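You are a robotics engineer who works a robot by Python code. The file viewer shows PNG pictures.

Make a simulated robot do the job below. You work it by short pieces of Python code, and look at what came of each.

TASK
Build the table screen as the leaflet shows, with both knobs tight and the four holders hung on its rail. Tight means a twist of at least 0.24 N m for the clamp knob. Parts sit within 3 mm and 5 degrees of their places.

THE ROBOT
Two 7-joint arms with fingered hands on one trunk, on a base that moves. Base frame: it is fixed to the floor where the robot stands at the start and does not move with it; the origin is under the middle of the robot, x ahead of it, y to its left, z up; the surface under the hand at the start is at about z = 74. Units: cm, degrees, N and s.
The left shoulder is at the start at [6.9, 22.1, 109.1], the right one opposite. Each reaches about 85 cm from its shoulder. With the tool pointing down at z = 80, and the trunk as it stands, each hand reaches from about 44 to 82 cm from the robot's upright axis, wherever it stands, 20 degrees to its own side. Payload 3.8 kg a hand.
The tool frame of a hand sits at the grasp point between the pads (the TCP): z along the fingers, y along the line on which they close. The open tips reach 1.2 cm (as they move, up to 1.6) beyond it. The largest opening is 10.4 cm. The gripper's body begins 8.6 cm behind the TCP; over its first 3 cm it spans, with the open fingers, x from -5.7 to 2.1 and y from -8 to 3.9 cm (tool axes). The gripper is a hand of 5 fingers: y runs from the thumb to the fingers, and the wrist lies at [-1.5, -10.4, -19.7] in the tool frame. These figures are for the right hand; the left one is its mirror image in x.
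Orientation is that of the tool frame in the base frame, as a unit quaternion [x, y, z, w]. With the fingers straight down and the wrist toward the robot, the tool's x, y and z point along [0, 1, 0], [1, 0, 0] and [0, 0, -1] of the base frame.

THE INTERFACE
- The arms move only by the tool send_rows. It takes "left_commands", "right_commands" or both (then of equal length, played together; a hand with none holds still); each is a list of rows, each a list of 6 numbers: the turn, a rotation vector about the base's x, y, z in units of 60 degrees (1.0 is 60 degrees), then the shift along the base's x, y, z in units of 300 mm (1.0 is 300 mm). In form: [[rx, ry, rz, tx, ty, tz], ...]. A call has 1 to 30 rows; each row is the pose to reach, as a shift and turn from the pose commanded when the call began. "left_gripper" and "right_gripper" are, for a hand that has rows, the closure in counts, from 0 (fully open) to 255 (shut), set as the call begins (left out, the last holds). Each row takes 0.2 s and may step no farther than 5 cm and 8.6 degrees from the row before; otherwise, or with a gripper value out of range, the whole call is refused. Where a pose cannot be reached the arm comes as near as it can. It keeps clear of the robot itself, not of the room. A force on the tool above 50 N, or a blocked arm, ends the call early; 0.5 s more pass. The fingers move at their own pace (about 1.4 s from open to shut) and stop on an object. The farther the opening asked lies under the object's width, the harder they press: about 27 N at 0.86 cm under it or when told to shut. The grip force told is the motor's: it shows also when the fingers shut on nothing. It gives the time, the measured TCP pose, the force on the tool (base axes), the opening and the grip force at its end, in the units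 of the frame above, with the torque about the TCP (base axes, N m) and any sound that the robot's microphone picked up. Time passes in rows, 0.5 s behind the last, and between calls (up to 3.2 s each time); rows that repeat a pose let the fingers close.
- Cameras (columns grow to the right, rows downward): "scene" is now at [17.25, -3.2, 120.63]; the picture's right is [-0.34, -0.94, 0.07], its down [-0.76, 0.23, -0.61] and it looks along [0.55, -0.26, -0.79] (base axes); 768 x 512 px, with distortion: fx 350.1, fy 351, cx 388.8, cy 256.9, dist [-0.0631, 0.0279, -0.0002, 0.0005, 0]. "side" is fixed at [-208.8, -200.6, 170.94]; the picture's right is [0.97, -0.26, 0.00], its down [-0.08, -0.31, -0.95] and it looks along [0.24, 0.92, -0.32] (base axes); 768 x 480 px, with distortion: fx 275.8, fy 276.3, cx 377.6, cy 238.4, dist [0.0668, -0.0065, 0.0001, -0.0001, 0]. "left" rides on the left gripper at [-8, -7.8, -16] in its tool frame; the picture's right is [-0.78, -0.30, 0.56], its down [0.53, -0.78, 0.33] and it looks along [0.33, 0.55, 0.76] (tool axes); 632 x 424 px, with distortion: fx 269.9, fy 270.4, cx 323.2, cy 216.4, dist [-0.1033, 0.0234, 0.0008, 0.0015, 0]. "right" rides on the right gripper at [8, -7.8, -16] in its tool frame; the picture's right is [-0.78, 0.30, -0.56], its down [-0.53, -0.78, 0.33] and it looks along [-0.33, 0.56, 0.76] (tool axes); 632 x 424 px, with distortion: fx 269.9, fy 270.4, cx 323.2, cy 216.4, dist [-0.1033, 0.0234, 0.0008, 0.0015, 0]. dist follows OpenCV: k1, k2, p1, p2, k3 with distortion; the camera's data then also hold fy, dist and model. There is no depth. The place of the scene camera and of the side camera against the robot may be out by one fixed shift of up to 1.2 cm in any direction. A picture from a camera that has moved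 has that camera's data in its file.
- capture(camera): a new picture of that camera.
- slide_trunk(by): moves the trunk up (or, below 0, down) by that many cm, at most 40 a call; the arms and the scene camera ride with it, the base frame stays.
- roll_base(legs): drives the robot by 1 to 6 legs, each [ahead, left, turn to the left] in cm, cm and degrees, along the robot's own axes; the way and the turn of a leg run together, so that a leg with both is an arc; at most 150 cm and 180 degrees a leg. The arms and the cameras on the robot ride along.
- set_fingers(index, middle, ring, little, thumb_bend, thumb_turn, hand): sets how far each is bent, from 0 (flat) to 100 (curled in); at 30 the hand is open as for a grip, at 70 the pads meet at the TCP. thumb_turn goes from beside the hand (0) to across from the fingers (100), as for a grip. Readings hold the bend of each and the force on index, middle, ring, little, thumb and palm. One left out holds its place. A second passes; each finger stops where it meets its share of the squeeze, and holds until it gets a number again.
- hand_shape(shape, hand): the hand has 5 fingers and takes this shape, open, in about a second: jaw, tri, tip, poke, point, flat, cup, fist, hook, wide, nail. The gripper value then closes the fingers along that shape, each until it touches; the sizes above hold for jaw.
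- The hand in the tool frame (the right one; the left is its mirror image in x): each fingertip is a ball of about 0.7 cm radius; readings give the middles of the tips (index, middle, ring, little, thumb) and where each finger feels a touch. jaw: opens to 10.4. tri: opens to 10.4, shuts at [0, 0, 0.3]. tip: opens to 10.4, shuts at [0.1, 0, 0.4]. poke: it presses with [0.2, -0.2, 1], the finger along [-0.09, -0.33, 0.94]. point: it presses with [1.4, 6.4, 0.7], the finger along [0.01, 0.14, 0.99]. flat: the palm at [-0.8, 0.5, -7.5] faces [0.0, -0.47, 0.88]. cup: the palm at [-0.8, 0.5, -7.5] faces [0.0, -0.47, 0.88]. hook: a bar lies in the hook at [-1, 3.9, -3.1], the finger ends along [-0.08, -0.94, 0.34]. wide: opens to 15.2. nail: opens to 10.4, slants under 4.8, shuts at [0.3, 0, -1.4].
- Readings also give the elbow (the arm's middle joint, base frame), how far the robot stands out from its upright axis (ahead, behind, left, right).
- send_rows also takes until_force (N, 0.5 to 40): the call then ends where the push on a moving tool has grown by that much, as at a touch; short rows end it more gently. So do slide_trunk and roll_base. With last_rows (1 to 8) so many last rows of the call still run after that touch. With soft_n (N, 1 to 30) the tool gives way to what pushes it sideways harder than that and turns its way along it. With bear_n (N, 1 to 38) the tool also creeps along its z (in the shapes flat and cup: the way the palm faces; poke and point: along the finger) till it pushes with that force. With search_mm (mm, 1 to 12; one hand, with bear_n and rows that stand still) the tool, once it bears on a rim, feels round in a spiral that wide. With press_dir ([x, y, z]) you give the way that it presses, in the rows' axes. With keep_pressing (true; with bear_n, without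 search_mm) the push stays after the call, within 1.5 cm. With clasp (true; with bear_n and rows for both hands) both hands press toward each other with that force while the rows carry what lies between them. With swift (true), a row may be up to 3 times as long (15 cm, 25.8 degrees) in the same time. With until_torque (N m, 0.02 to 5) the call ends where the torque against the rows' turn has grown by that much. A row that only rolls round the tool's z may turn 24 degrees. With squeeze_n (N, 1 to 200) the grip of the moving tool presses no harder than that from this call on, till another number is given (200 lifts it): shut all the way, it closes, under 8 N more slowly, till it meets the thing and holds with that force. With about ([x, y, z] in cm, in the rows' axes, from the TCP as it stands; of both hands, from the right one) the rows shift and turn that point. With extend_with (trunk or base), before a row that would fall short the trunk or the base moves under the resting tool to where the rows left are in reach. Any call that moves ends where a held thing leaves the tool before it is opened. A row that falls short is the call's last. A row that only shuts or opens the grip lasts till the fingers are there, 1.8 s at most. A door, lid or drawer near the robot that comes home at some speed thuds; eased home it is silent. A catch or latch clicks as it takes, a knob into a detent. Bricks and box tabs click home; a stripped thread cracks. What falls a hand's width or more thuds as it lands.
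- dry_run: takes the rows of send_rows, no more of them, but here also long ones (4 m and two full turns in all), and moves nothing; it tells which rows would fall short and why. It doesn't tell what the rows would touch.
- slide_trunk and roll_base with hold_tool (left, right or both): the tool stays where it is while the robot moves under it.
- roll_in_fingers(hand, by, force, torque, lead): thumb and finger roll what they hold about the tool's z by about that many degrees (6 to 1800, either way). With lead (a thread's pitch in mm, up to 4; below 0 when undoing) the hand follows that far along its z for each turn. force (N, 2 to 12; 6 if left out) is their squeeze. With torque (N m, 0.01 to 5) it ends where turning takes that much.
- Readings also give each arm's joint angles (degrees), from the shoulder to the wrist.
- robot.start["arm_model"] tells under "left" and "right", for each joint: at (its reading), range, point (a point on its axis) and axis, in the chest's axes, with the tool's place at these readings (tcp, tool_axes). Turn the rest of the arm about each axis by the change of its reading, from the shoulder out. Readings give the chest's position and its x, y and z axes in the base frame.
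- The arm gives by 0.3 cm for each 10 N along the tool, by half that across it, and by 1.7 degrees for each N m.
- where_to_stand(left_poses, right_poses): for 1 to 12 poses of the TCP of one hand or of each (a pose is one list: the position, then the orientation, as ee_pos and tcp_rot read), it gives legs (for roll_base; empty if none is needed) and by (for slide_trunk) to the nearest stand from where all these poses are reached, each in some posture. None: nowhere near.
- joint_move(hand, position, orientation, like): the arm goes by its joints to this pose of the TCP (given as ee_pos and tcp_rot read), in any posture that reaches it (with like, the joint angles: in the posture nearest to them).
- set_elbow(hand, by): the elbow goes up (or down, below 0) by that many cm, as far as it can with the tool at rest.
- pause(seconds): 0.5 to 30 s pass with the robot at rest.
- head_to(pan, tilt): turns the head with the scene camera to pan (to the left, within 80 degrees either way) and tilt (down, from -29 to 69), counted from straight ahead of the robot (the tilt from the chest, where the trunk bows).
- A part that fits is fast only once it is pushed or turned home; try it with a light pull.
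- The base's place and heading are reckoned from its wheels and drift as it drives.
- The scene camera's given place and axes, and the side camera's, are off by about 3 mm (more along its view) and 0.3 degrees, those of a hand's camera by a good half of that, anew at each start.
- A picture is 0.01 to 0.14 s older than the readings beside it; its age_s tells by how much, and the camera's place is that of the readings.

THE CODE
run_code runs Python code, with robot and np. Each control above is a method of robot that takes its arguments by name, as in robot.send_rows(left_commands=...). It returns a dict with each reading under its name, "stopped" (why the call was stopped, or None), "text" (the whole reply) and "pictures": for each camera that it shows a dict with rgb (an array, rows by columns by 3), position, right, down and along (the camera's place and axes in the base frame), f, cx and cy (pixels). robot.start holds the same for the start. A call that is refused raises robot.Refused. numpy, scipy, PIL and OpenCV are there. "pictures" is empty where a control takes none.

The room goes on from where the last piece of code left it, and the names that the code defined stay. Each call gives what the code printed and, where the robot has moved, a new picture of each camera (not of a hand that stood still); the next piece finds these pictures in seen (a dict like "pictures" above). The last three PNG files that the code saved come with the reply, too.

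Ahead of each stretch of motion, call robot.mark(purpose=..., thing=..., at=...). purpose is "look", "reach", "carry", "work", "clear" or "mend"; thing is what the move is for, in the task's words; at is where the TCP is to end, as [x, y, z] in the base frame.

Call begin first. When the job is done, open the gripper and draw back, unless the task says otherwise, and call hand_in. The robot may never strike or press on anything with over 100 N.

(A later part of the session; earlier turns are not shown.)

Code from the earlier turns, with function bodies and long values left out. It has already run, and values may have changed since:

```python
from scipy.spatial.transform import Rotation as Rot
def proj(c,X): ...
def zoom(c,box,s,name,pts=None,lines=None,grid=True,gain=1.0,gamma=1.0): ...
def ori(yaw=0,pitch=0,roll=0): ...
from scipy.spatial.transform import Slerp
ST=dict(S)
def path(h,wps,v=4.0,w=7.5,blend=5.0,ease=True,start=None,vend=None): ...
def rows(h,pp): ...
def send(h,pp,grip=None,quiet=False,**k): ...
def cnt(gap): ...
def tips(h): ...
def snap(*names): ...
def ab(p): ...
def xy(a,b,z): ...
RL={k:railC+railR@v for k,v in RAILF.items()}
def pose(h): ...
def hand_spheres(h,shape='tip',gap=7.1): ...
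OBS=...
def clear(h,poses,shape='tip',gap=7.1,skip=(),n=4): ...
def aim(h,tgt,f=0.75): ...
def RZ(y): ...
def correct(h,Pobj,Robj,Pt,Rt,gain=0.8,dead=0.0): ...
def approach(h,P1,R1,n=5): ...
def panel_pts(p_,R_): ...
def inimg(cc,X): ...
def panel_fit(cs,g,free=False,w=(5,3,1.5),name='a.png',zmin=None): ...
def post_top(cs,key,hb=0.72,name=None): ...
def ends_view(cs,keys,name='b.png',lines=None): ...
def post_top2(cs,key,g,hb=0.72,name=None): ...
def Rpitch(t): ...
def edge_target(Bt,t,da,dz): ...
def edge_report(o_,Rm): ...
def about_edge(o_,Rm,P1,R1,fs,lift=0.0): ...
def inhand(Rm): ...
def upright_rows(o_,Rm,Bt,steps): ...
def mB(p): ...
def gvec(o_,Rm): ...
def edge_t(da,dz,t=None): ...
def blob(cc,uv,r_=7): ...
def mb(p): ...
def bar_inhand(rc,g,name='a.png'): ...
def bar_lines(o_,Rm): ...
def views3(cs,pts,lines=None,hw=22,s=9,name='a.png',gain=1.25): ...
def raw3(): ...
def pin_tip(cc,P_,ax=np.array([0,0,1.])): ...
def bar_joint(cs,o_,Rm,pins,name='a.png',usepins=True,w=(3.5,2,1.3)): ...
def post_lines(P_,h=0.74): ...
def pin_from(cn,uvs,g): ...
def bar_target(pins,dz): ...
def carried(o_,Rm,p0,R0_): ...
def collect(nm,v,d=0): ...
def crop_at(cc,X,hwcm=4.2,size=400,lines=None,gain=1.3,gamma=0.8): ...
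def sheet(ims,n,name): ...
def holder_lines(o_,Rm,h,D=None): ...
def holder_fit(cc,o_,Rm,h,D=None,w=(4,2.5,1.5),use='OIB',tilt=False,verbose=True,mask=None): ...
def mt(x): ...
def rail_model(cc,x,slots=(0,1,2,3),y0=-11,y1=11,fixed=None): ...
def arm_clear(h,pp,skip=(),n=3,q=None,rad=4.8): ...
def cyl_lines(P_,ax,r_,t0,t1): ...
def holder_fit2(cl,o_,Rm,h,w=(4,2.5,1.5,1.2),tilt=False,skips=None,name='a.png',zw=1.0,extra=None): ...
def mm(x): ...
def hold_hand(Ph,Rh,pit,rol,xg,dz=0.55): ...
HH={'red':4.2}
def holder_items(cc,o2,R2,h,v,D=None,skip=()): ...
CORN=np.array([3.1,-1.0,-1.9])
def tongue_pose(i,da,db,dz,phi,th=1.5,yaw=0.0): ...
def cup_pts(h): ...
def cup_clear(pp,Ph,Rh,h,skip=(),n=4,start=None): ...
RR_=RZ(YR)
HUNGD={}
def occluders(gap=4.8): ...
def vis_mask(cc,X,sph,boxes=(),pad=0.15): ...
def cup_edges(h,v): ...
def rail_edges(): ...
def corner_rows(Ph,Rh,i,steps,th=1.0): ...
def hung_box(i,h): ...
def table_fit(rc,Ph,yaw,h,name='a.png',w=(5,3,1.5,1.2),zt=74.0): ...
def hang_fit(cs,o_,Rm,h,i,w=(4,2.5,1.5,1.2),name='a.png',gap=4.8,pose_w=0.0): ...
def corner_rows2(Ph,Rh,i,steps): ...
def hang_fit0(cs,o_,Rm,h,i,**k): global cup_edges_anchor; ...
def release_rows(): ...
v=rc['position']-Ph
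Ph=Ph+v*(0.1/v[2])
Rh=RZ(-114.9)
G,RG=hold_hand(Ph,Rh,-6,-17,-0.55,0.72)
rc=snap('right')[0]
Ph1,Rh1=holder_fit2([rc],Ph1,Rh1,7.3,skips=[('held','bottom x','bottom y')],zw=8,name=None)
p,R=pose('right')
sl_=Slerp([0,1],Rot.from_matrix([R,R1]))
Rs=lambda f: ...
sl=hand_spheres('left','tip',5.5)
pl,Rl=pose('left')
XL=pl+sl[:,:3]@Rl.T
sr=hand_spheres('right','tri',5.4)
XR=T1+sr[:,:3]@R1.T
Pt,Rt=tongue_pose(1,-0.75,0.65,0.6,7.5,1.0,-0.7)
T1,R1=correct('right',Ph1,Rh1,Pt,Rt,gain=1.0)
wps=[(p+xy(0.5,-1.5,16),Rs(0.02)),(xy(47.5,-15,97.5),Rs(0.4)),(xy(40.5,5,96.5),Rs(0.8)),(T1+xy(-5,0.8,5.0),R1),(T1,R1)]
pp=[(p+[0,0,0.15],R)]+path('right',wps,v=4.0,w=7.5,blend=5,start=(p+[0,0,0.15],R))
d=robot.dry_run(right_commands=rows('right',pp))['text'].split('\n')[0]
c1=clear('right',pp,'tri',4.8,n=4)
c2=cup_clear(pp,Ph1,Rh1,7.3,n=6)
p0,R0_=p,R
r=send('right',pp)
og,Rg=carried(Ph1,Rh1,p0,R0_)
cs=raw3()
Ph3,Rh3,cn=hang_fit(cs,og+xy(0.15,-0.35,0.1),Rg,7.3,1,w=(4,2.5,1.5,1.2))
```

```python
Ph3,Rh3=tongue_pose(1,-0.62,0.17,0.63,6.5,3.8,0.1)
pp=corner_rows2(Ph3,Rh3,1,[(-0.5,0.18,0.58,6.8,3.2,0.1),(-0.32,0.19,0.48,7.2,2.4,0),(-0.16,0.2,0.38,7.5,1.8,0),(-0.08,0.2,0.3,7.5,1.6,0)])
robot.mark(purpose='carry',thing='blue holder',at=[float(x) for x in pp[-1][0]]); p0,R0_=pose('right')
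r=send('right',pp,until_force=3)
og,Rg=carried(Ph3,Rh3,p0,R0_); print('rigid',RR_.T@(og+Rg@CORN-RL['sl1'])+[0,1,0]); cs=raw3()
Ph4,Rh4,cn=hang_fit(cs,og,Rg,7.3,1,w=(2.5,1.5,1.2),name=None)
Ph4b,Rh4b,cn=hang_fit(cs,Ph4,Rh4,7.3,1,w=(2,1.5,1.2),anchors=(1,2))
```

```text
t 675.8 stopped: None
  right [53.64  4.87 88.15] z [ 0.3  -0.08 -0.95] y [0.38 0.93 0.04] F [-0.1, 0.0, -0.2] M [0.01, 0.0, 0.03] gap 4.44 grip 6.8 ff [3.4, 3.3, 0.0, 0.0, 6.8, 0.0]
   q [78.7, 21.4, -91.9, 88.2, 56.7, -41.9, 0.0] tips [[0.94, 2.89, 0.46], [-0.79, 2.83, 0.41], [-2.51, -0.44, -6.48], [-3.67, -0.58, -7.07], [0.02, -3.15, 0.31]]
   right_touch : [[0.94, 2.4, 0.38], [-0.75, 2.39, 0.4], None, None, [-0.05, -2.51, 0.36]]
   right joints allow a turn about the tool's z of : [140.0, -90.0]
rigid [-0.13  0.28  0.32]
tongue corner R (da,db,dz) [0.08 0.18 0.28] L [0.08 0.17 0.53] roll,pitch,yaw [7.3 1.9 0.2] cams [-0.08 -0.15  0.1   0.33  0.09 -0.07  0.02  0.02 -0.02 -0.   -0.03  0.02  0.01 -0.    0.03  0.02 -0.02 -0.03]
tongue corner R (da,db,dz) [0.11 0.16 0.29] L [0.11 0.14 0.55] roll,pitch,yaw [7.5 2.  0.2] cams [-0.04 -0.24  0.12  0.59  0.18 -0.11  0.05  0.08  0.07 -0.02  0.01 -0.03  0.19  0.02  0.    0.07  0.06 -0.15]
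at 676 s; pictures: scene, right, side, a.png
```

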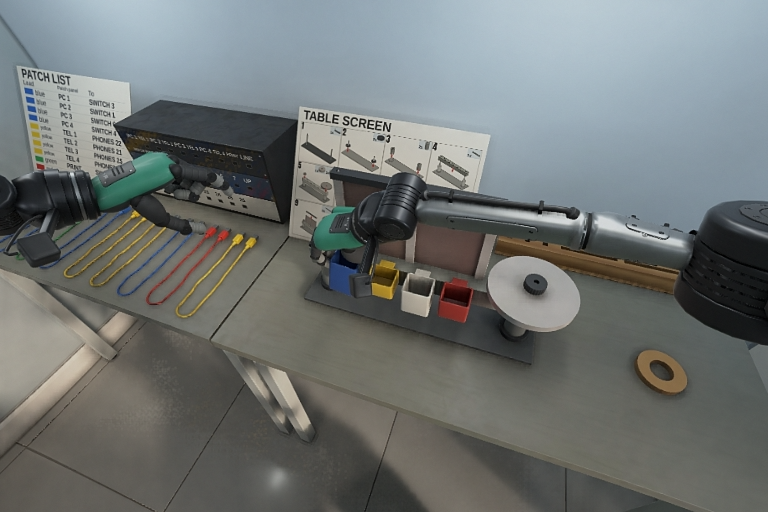

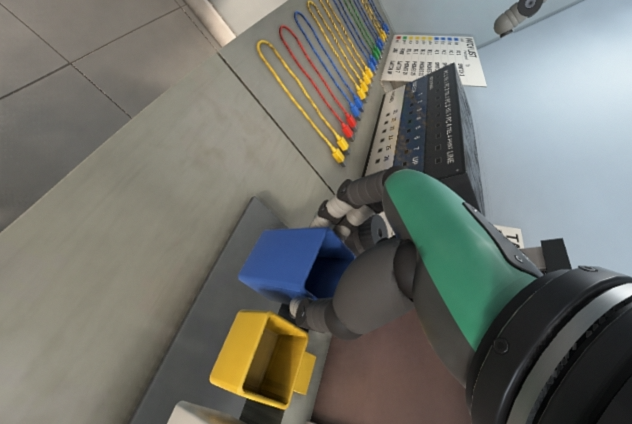

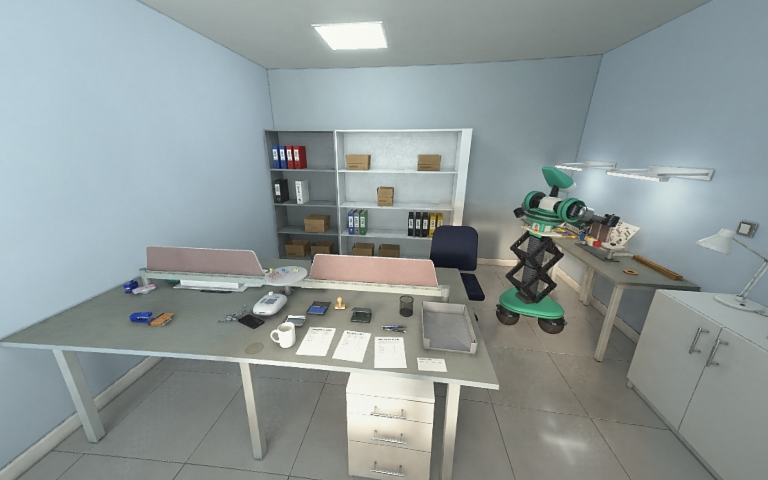

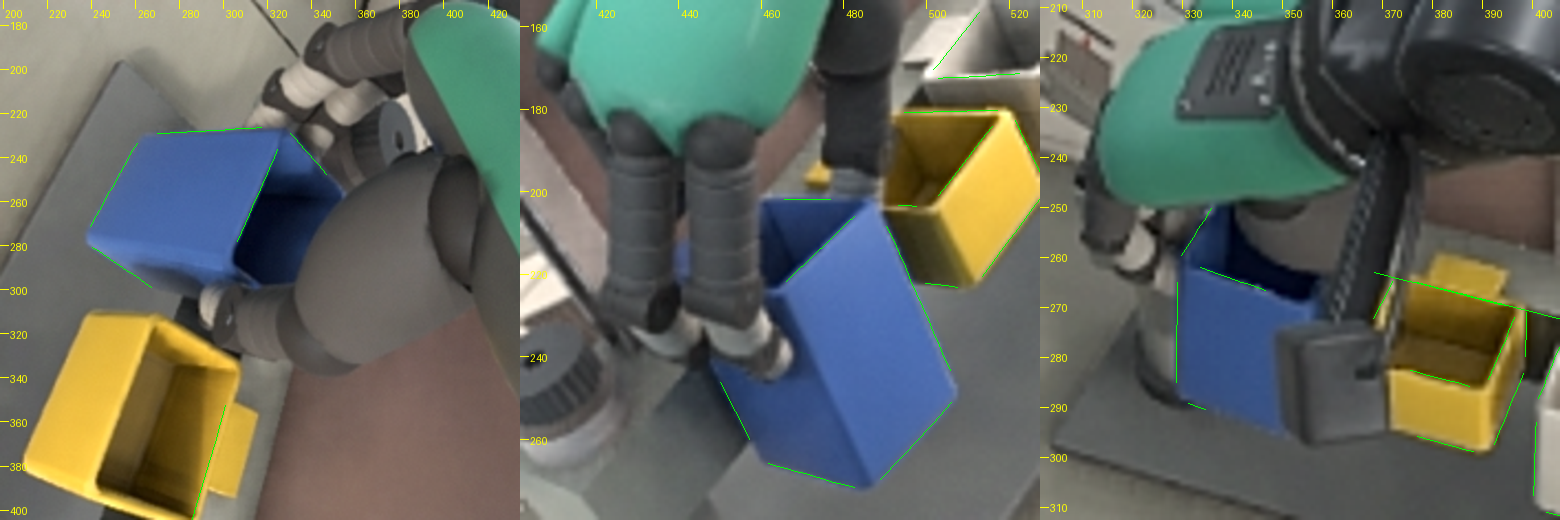

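```python
Ph4,Rh4=tongue_pose(1,-0.01,0.19,0.29,7.4,1.9,0.2)
pp=corner_rows2(Ph4,Rh4,1,[(0.06,0.19,0.24,7.4,1.8,0.1),(0.1,0.19,0.14,7.4,1.7,0),(0.1,0.18,0.02,7.4,1.6,0),(0.1,0.14,-0.09,7.4,1.5,0),(0.1,0.05,-0.15,7.4,1.4,0),(0.09,-0.04,-0.19,7.2,1.2,0),(0.08,-0.11,-0.24,6.2,1,0),(0.07,-0.12,-0.31,4.8,0.8,0),(0.06,-0.11,-0.42,3.3,0.5,0)])
robot.mark(purpose='work',thing='blue holder, hook into its slot',at=[float(x) for x in pp[-1][0]]); p0,R0_=pose('right')
r=send('right',pp,until_force=4.5)
og,Rg=carried(Ph4,Rh4,p0,R0_); print('rigid',RR_.T@(og+Rg@CORN-RL['sl1'])+[0,1,0]); cs=raw3()
Ph5,Rh5,cn=hang_fit(cs,*tongue_pose(1,0.08,-0.03,-0.25,1.5,0.5),7.3,1,w=(4,2.5,1.5,1.2),gap=4.2,name=None)
Ph5b,Rh5b,cn=hang_fit(cs,Ph5,Rh5,7.3,1,w=(2,1.5,1.2),anchors=(1,2),gap=4.2)
print('in-hand change',(RR_.T@(Ph5-og)).round(2),np.degrees(Rot.from_matrix(Rg.T@Rh5).as_rotvec()).round(1))
```

```text
t 678.1 stopped: None
  right [53.57  4.72 87.33] z [ 0.3  -0.15 -0.94] y [ 0.38  0.93 -0.03] F [-0.4, 0.8, -0.3] M [0.01, -0.02, -0.02] gap 3.95 grip 7.1 ff [2.6, 2.8, 0.1, 0.0, 5.2, 0.0]
   q [79.3, 18.9, -93.0, 86.4, 55.6, -45.4, 0.2] tips [[0.93, 2.65, 0.42], [-0.78, 2.76, 0.41], [-2.51, -0.44, -6.48], [-3.67, -0.58, -7.07], [0.09, -2.84, 0.32]]
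   right_touch : [[0.89, 2.45, 0.37], [-0.75, 2.43, 0.58], None, None, [0.09, -2.53, 0.33]]
   right joints allow a turn about the tool's z of : [130.0, -80.0]
rigid [ 0.01 -0.07 -0.34]
tongue corner R (da,db,dz) [ 0.04 -0.06 -0.62] L [ 0.07 -0.06 -0.59] roll,pitch,yaw [ 0.7  1.4 -1. ] cams [-0.08 -0.1   0.08 -0.01  0.1  -0.05  0.03  0.02 -0.01  0.   -0.03  0.02  0.01 -0.    0.01  0.01 -0.02 -0.02]
tongue corner R (da,db,dz) [ 0.06 -0.07 -0.59] L [ 0.1  -0.08 -0.57] roll,pitch,yaw [ 0.6  1.5 -1.2] cams [-0.05 -0.15  0.13  0.09  0.19 -0.09  0.05  0.08  0.09 -0.    0.01 -0.05  0.25  0.02 -0.01  0.06  0.09 -0.15]
in-hand change [ 0.07  0.16 -0.27] [-2.5  0.9 -1.1]
at 678 s; pictures: scene, right, side, a.png
```

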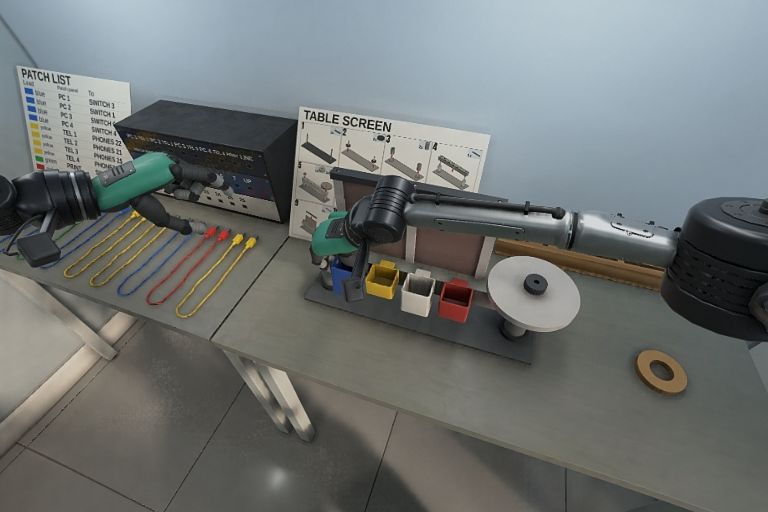

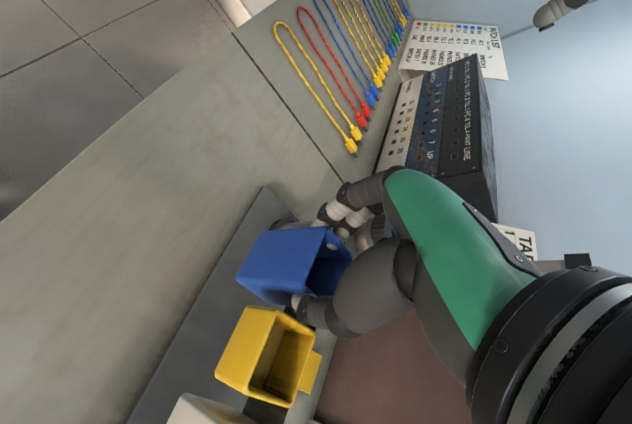

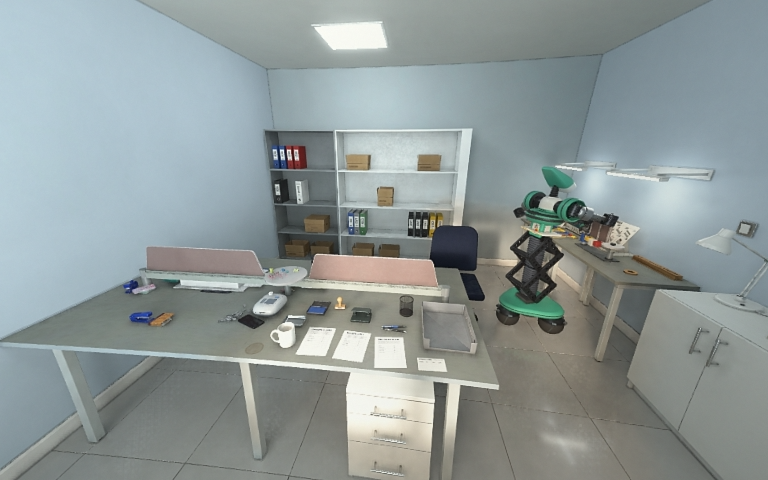

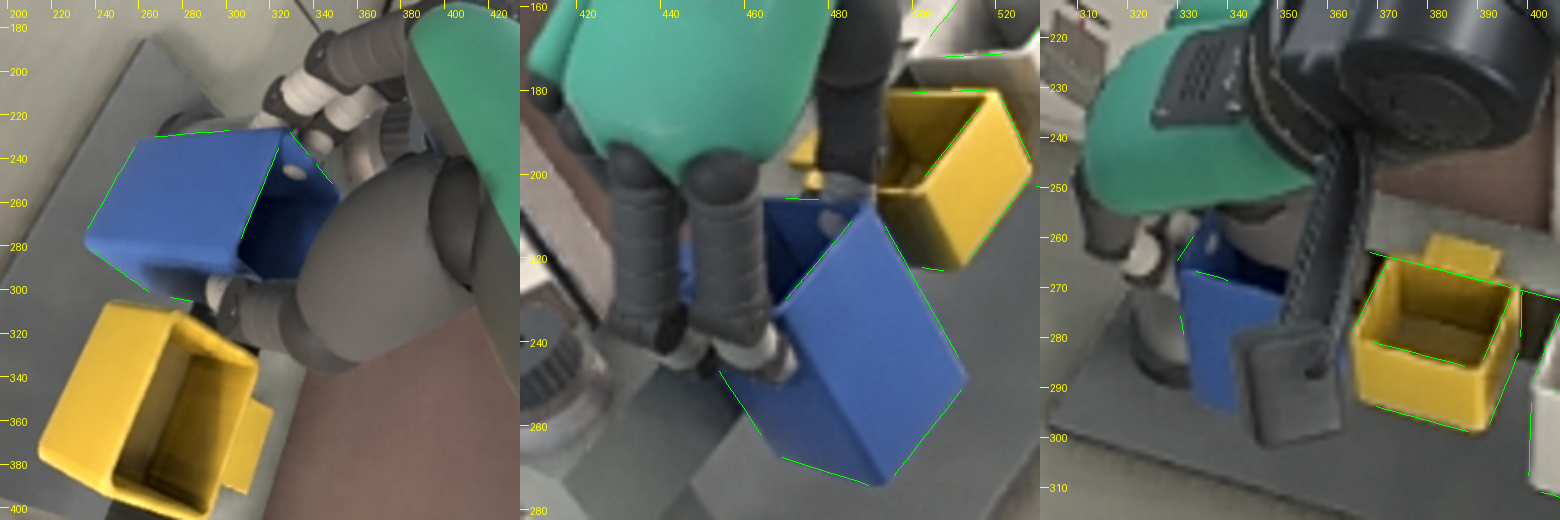

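```python
p0,R0_=pose('right'); print(p0,ST.get('time_s')); d=xy(-0.04,0.03,0)
robot.mark(purpose='work',thing='blue holder, hook into its slot',at=[float(x) for x in p0+d+[0,0,-1.05]])
r=send('right',[(p0+d*min(1,z/0.3)+[0,0,-z],R0_) for z in(0.15,0.38,0.62,0.82,0.98,1.1,1.2,1.28)],until_force=4)
og,Rg=carried(Ph5,Rh5,p0,R0_); print('rigid',RR_.T@(og+Rg@CORN-RL['sl1'])+[0,1,0])
Ph7,Rh7,cn=hang_fit(raw3(),*tongue_pose(1,0.05,-0.05,-1.55,0.3,0),7.3,1,w=(3,2,1.5,1.2),gap=4.2)
```

```text
[53.57  4.72 87.33] 678.1
t 680.1 stopped: None
  right [53.49  4.76 86.09] z [ 0.3  -0.15 -0.94] y [ 0.38  0.93 -0.03] F [0.6, 1.5, 2.2] M [-0.05, 0.0, -0.03] gap 3.89 grip 7.1 ff [3.7, 3.7, 0.0, 0.1, 9.0, 0.0]
   q [78.1, 18.6, -93.4, 85.5, 54.4, -44.5, 0.4] tips [[0.89, 2.62, 0.45], [-0.91, 2.66, 0.33], [-2.51, -0.44, -6.48], [-3.67, -0.58, -7.07], [-0.05, -2.75, 0.34]]
   right_touch : [[0.82, 2.36, 0.41], [-0.72, 2.36, 0.65], None, None, [-0.11, -2.89, 0.12]]
   right joints allow a turn about the tool's z of : [130.0, -80.0]
rigid [-0.05 -0.05 -1.86]
tongue corner R (da,db,dz) [ 0.02 -0.05 -1.56] L [ 0.   -0.05 -1.57] roll,pitch,yaw [-0.5  0.1  0.6] cams [-0.08 -0.03  0.17  0.02  0.11 -0.02  0.05 -0.   -0.01 -0.01 -0.04  0.02  0.01 -0.    0.01  0.02 -0.02 -0.02]
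at 680 s; pictures: scene, right, side, a.png
```

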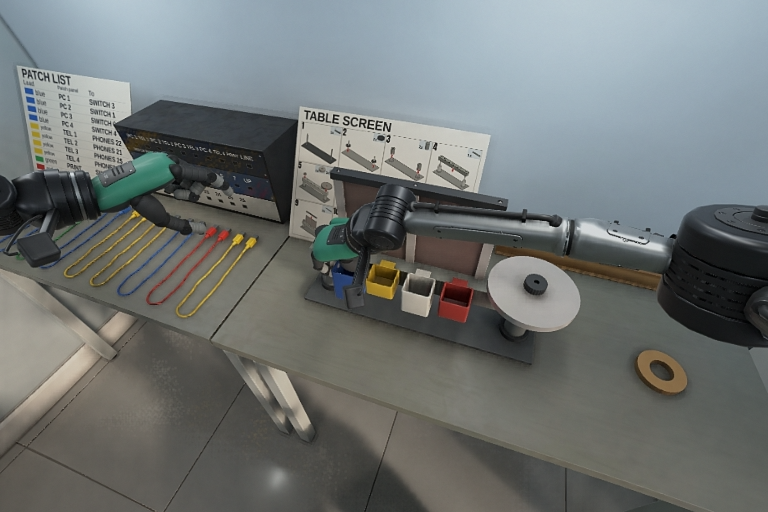

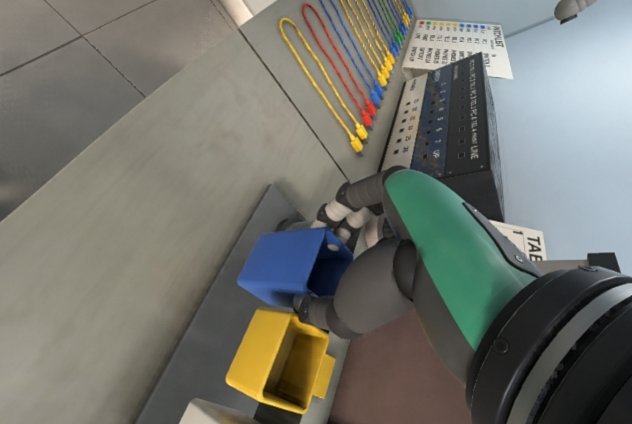

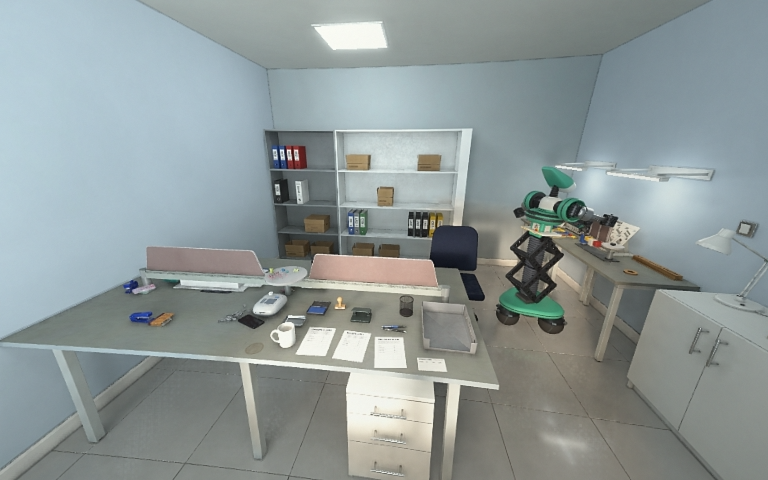

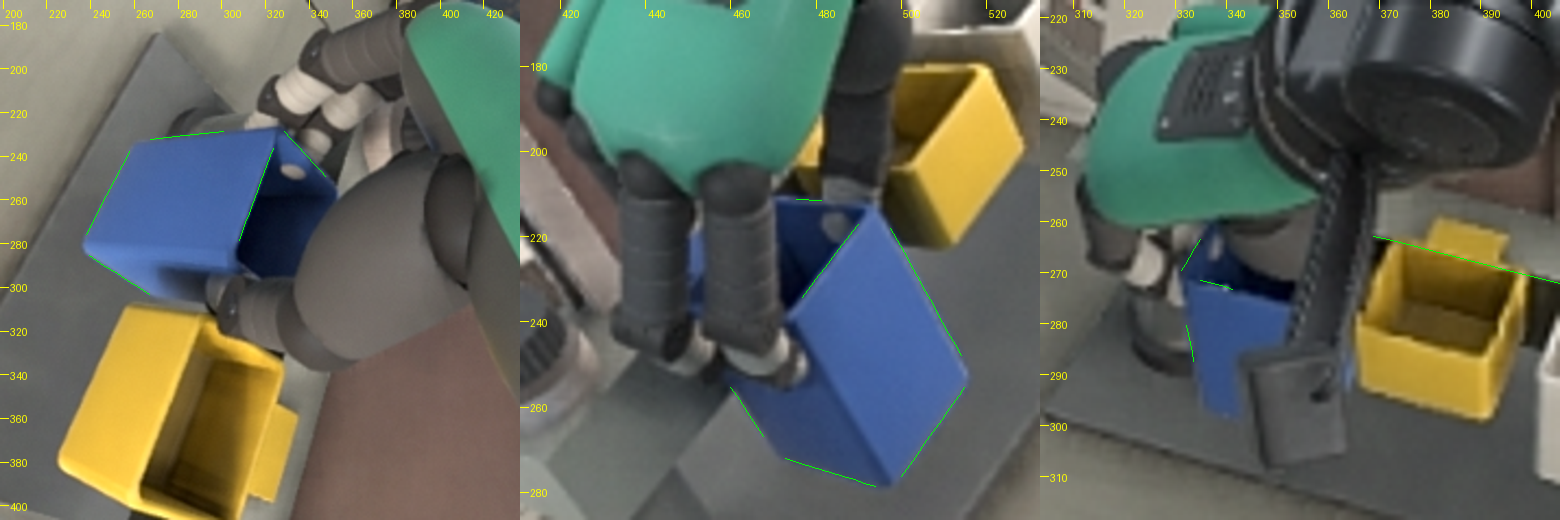

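```python
p,R=pose('right'); s=xy(0,0.42,0.08)
pp=[(p+s*0.75,R),(p+s,R),(p+s+xy(-0.1,0,0),R),(p+s+xy(-0.5,0,0.08),R),(p+s+xy(-1.3,0,0.2),R),(p+s+xy(-2.4,0,0.55),R),(p+s+xy(-3.3,0,1.4),R)]
print(clear('right',pp,'tri',5.2,n=4,skip=('rail',)))
robot.mark(purpose='clear',thing='blue holder',at=[float(x) for x in pp[-1][0]])
r=send('right',pp,grip=cnt(5.2))
```

```text
[('h2', (0.1, 41)), ('P1', (2.2, 33)), ('ringL', (2.4, 23)), ('slL', (2.7, 19))]
t 681.9 stopped: None
  right [50.4   6.42 87.37] z [ 0.3  -0.15 -0.94] y [ 0.38  0.92 -0.03] F [-0.5, 0.6, 0.5] M [-0.05, 0.02, -0.03] gap 5.29 grip 0.1 ff [0.0, 0.0, 0.1, 0.0, 0.0, 0.1]
   q [77.9, 19.0, -92.7, 92.4, 49.6, -48.8, 7.0] tips [[0.93, 3.31, 0.4], [-0.95, 3.25, 0.4], [-2.48, -0.71, -5.55], [-3.61, -0.8, -6.19], [-0.03, -3.46, 0.31]]
   right joints allow a turn about the tool's z of : [130.0, -100.0]
at 682 s; pictures: scene, right, side
```

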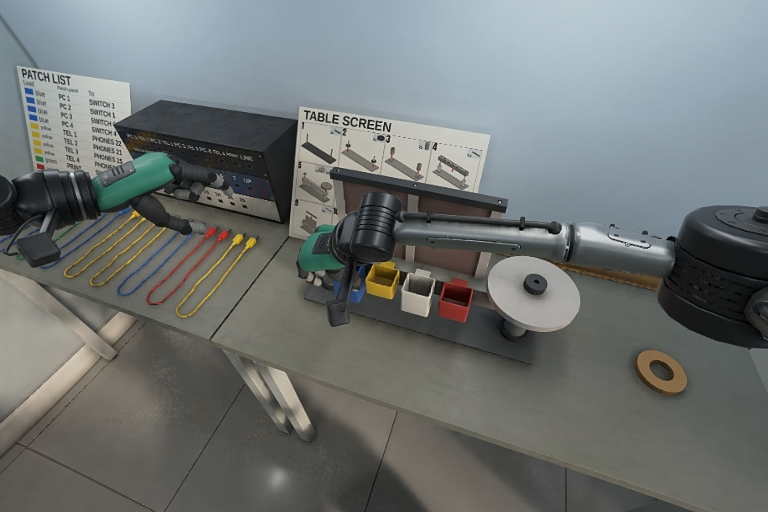

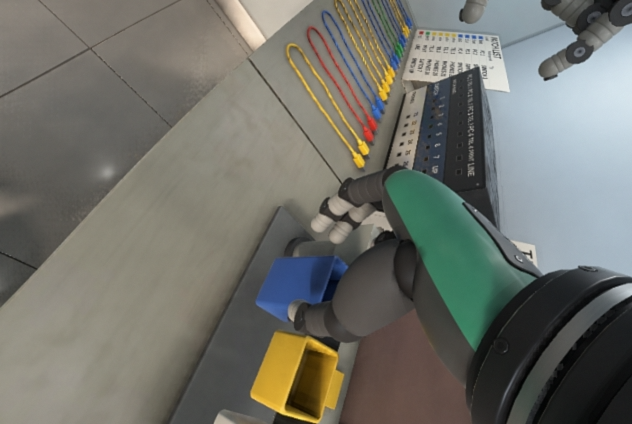

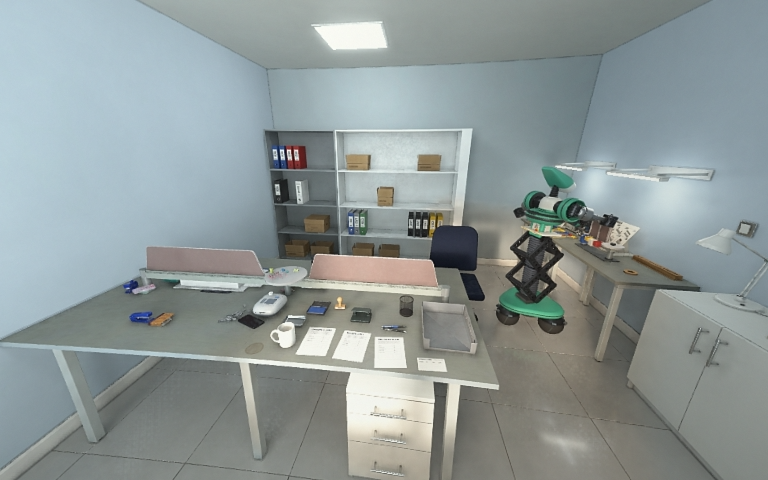

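```python
HUNGD[1]=hung_box(1,7.3); OBS['h1']=HUNGD[1]
rc=snap('right')[0]; p,R=pose('right')
def cam_at(P_,R_):
    c2=dict(rc); dR=R_@R.T; c2['position']=P_+dR@(rc['position']-p)
    for a_ in('right','down','along'): c2[a_]=dR@rc[a_]
    return c2
XS=np.array([RL['sl1'],RL['sl4'],xy(54,27.5,102),xy(54,2.5,102),np.r_[46.62,-26.6,88]])
for P_,R_ in [(xy(42,-20,98),ori(0,15)),(xy(40,-15,99),ori(-10,10)),(xy(42,-20,98),ori(15,20)),(xy(40,-14,100),ori(5,15))]:
    sl_=Slerp([0,1],Rot.from_matrix([R,R_])); wps=[(p+xy(-2,-1.5,6),sl_(0.05).as_matrix()),(P_,R_)]; pp=path('right',wps,v=4,w=7.5,blend=5)
    print(ab(P_),len(pp),robot.dry_run(right_commands=rows('right',pp))['text'].split('\n')[0],clear('right',pp[1:],'tri',10.4,n=2),proj(cam_at(P_,R_),XS).round(0).tolist())
```

```text
[ 41.99 -20.    98.  ] 15 right hand would fall short: row 9, 10, 11, 12, 13, 14, 15 (row 9: joint 4 at its end (1 is at the shoulder); short by 1.9 cm and 3.0 degrees; the last pose is in reach with the trunk moved by 10.0 cm; with extend_with the robot looks for a place from which the rows are in reach) [('h1', (5.4, 19)), ('h2', (5.5, 40))] [[84.0, 12.0], [170.0, 113.0], [93.0, -157.0], [250.0, 20.0], [241.0, 170.0]]
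[ 39.99 -15.    99.  ] 14 right hand would fall short: row 9, 10, 11, 12, 13, 14 (row 9: joint 4 at its end (1 is at the shoulder); short by 2.9 cm and 5.0 degrees; the last pose is in reach with the trunk moved by 15.0 cm; with extend_with the robot looks for a place from which the rows are in reach) [('h1', (5.4, 19)), ('h2', (5.6, 40))] [[60.0, 17.0], [179.0, 127.0], [12.0, -238.0], [261.0, 33.0], [260.0, 180.0]]
[ 41.99 -20.    98.  ] 15 right hand would fall short: row 9, 10, 11, 12, 13, 14, 15 (row 9: joint 4 at its end (1 is at the shoulder); short by 0.5 cm and 1.0 degrees; the last pose is in reach with the trunk moved by 5.0 cm; with extend_with the robot looks for a place from which the rows are in reach) [('h2', (5.4, 40)), ('h1', (5.4, 19))] [[163.0, 57.0], [213.0, 137.0], [207.0, -36.0], [291.0, 64.0], [265.0, 193.0]]
[ 39.99 -14.   100.  ] 14 right hand would fall short: row 9, 10, 11, 12, 13, 14 (row 9: joint 4 at its end (1 is at the shoulder); short by 2.9 cm and 5.0 degrees; the last pose is in reach with the trunk moved by 15.0 cm; with extend_with the robot looks for a place from which the rows are in reach) [('h1', (5.3, 19)), ('h2', (5.4, 40))] [[148.0, 62.0], [219.0, 156.0], [185.0, -50.0], [301.0, 85.0], [281.0, 213.0]]
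at 682 s; pictures: scene, side
```

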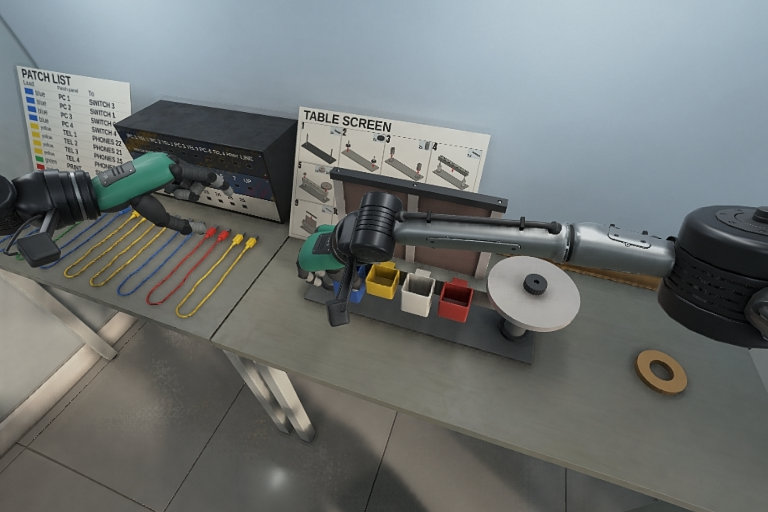

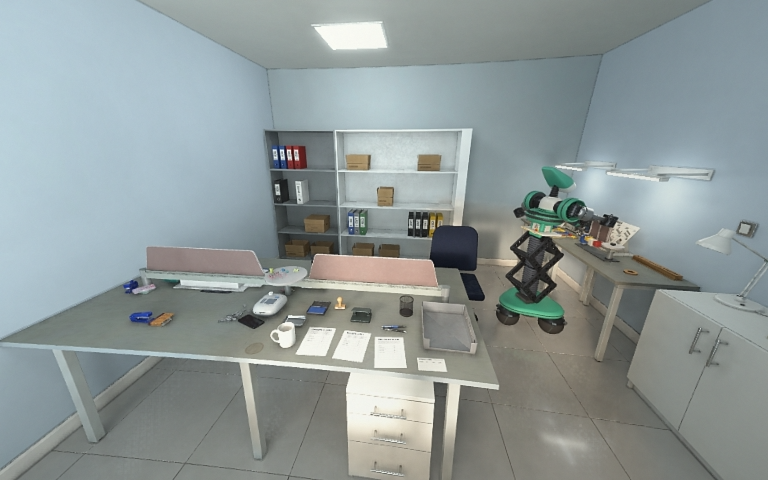

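```python
ok=[]
for P_,R_ in [(xy(43,-20,97),ori(35,15)),(xy(44,-24,97),ori(30,20)),(xy(42,-18,96),ori(45,10)),(xy(45,-25,96),ori(25,15))]:
    sl_=Slerp([0,1],Rot.from_matrix([R,R_])); wps=[(p+xy(-1,-1.5,6),sl_(0.05).as_matrix()),(P_,R_)]; pp=path('right',wps,v=4,w=7.5,blend=5)
    d=robot.dry_run(right_commands=rows('right',pp))['text'].split('\n')[0]; ok.append((P_,R_,pp,'every row' in d))
    print(ab(P_),len(pp),d[:60],clear('right',pp[1:],'tri',10.4,n=3),clear('right',pp[-1:],'tri',10.4,n=1),proj(cam_at(P_,R_),XS).round(0).tolist())
```

```text
[ 42.99 -20.    97.  ] 15 every row is in reach [('topbar', (5.1, 33)), ('h2', (5.1, 40)), ('h1', (5.2, 19))] [('tray', (10.4, 19))] [[254.0, 74.0], [274.0, 144.0], [305.0, 1.0], [356.0, 84.0], [307.0, 201.0]]
[ 43.99 -24.    97.  ] 16 every row is in reach [('topbar', (4.9, 33)), ('P3', (5.0, 33)), ('h2', (5.1, 40))] [('tray', (12.1, 9))] [[216.0, 67.0], [241.0, 131.0], [263.0, -6.0], [315.0, 66.0], [276.0, 181.0]]
[ 41.99 -18.    96.  ] 14 every row is in reach [('h2', (5.2, 40)), ('h1', (5.3, 19)), ('topbar', (5.5, 33))] [('tray', (8.7, 19))] [[307.0, 83.0], [317.0, 154.0], [366.0, 16.0], [407.0, 103.0], [342.0, 216.0]]
[ 44.99 -25.    96.  ] 16 every row is in reach [('topbar', (4.2, 33)), ('P3', (4.4, 33)), ('panB', (4.8, 33))] [('tray', (11.1, 9))] [[200.0, 28.0], [229.0, 100.0], [246.0, -60.0], [306.0, 24.0], [268.0, 154.0]]
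at 682 s; pictures: scene, side
```

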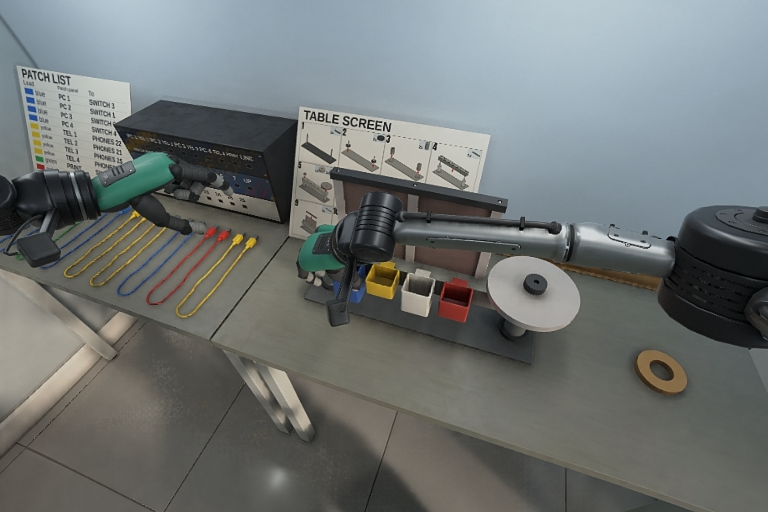

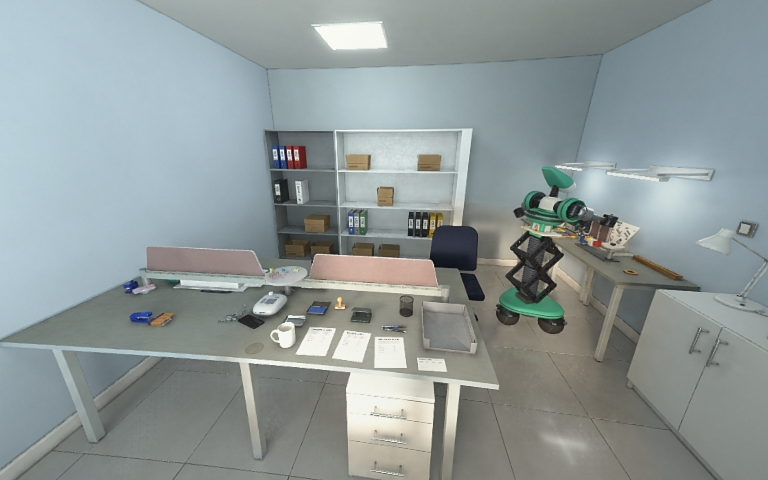

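```python
P_,R_,pp,_=ok[1]
robot.mark(purpose='clear',thing='table screen',at=[float(x) for x in P_])
r=send('right',pp,grip=0)
cs=raw3()
zoom(cs[2],(285,150,605,380),4.2,'a.png',grid=False,gain=1.15)
zoom(cs[1],(330,20,632,360),3.4,'b.png',grid=False)
zoom(cs[0],(150,0,400,260),4.2,'c.png',grid=False)
```

```text
t 685.5 stopped: None
  right [ 31.4  -39.02  97.05] z [ 0.3   0.17 -0.94] y [0.81 0.46 0.35] F [0.1, 0.5, 0.4] M [-0.03, 0.02, -0.04] gap 9.73 grip 0.1 ff [0.1, 0.0, 0.0, 0.0, 0.1, 0.0]
   q [90.7, 124.7, -103.2, 129.3, 130.6, -31.4, -60.9] tips [[0.89, 5.74, 0.24], [-0.82, 5.93, 0.43], [-2.48, -0.71, -5.55], [-3.61, -0.8, -6.19], [-0.08, -5.88, 0.15]]
   right joints allow a turn about the tool's z of : [20.0, -170.0]
at 686 s; pictures: scene, right, side, a.png, b.png, c.png
```

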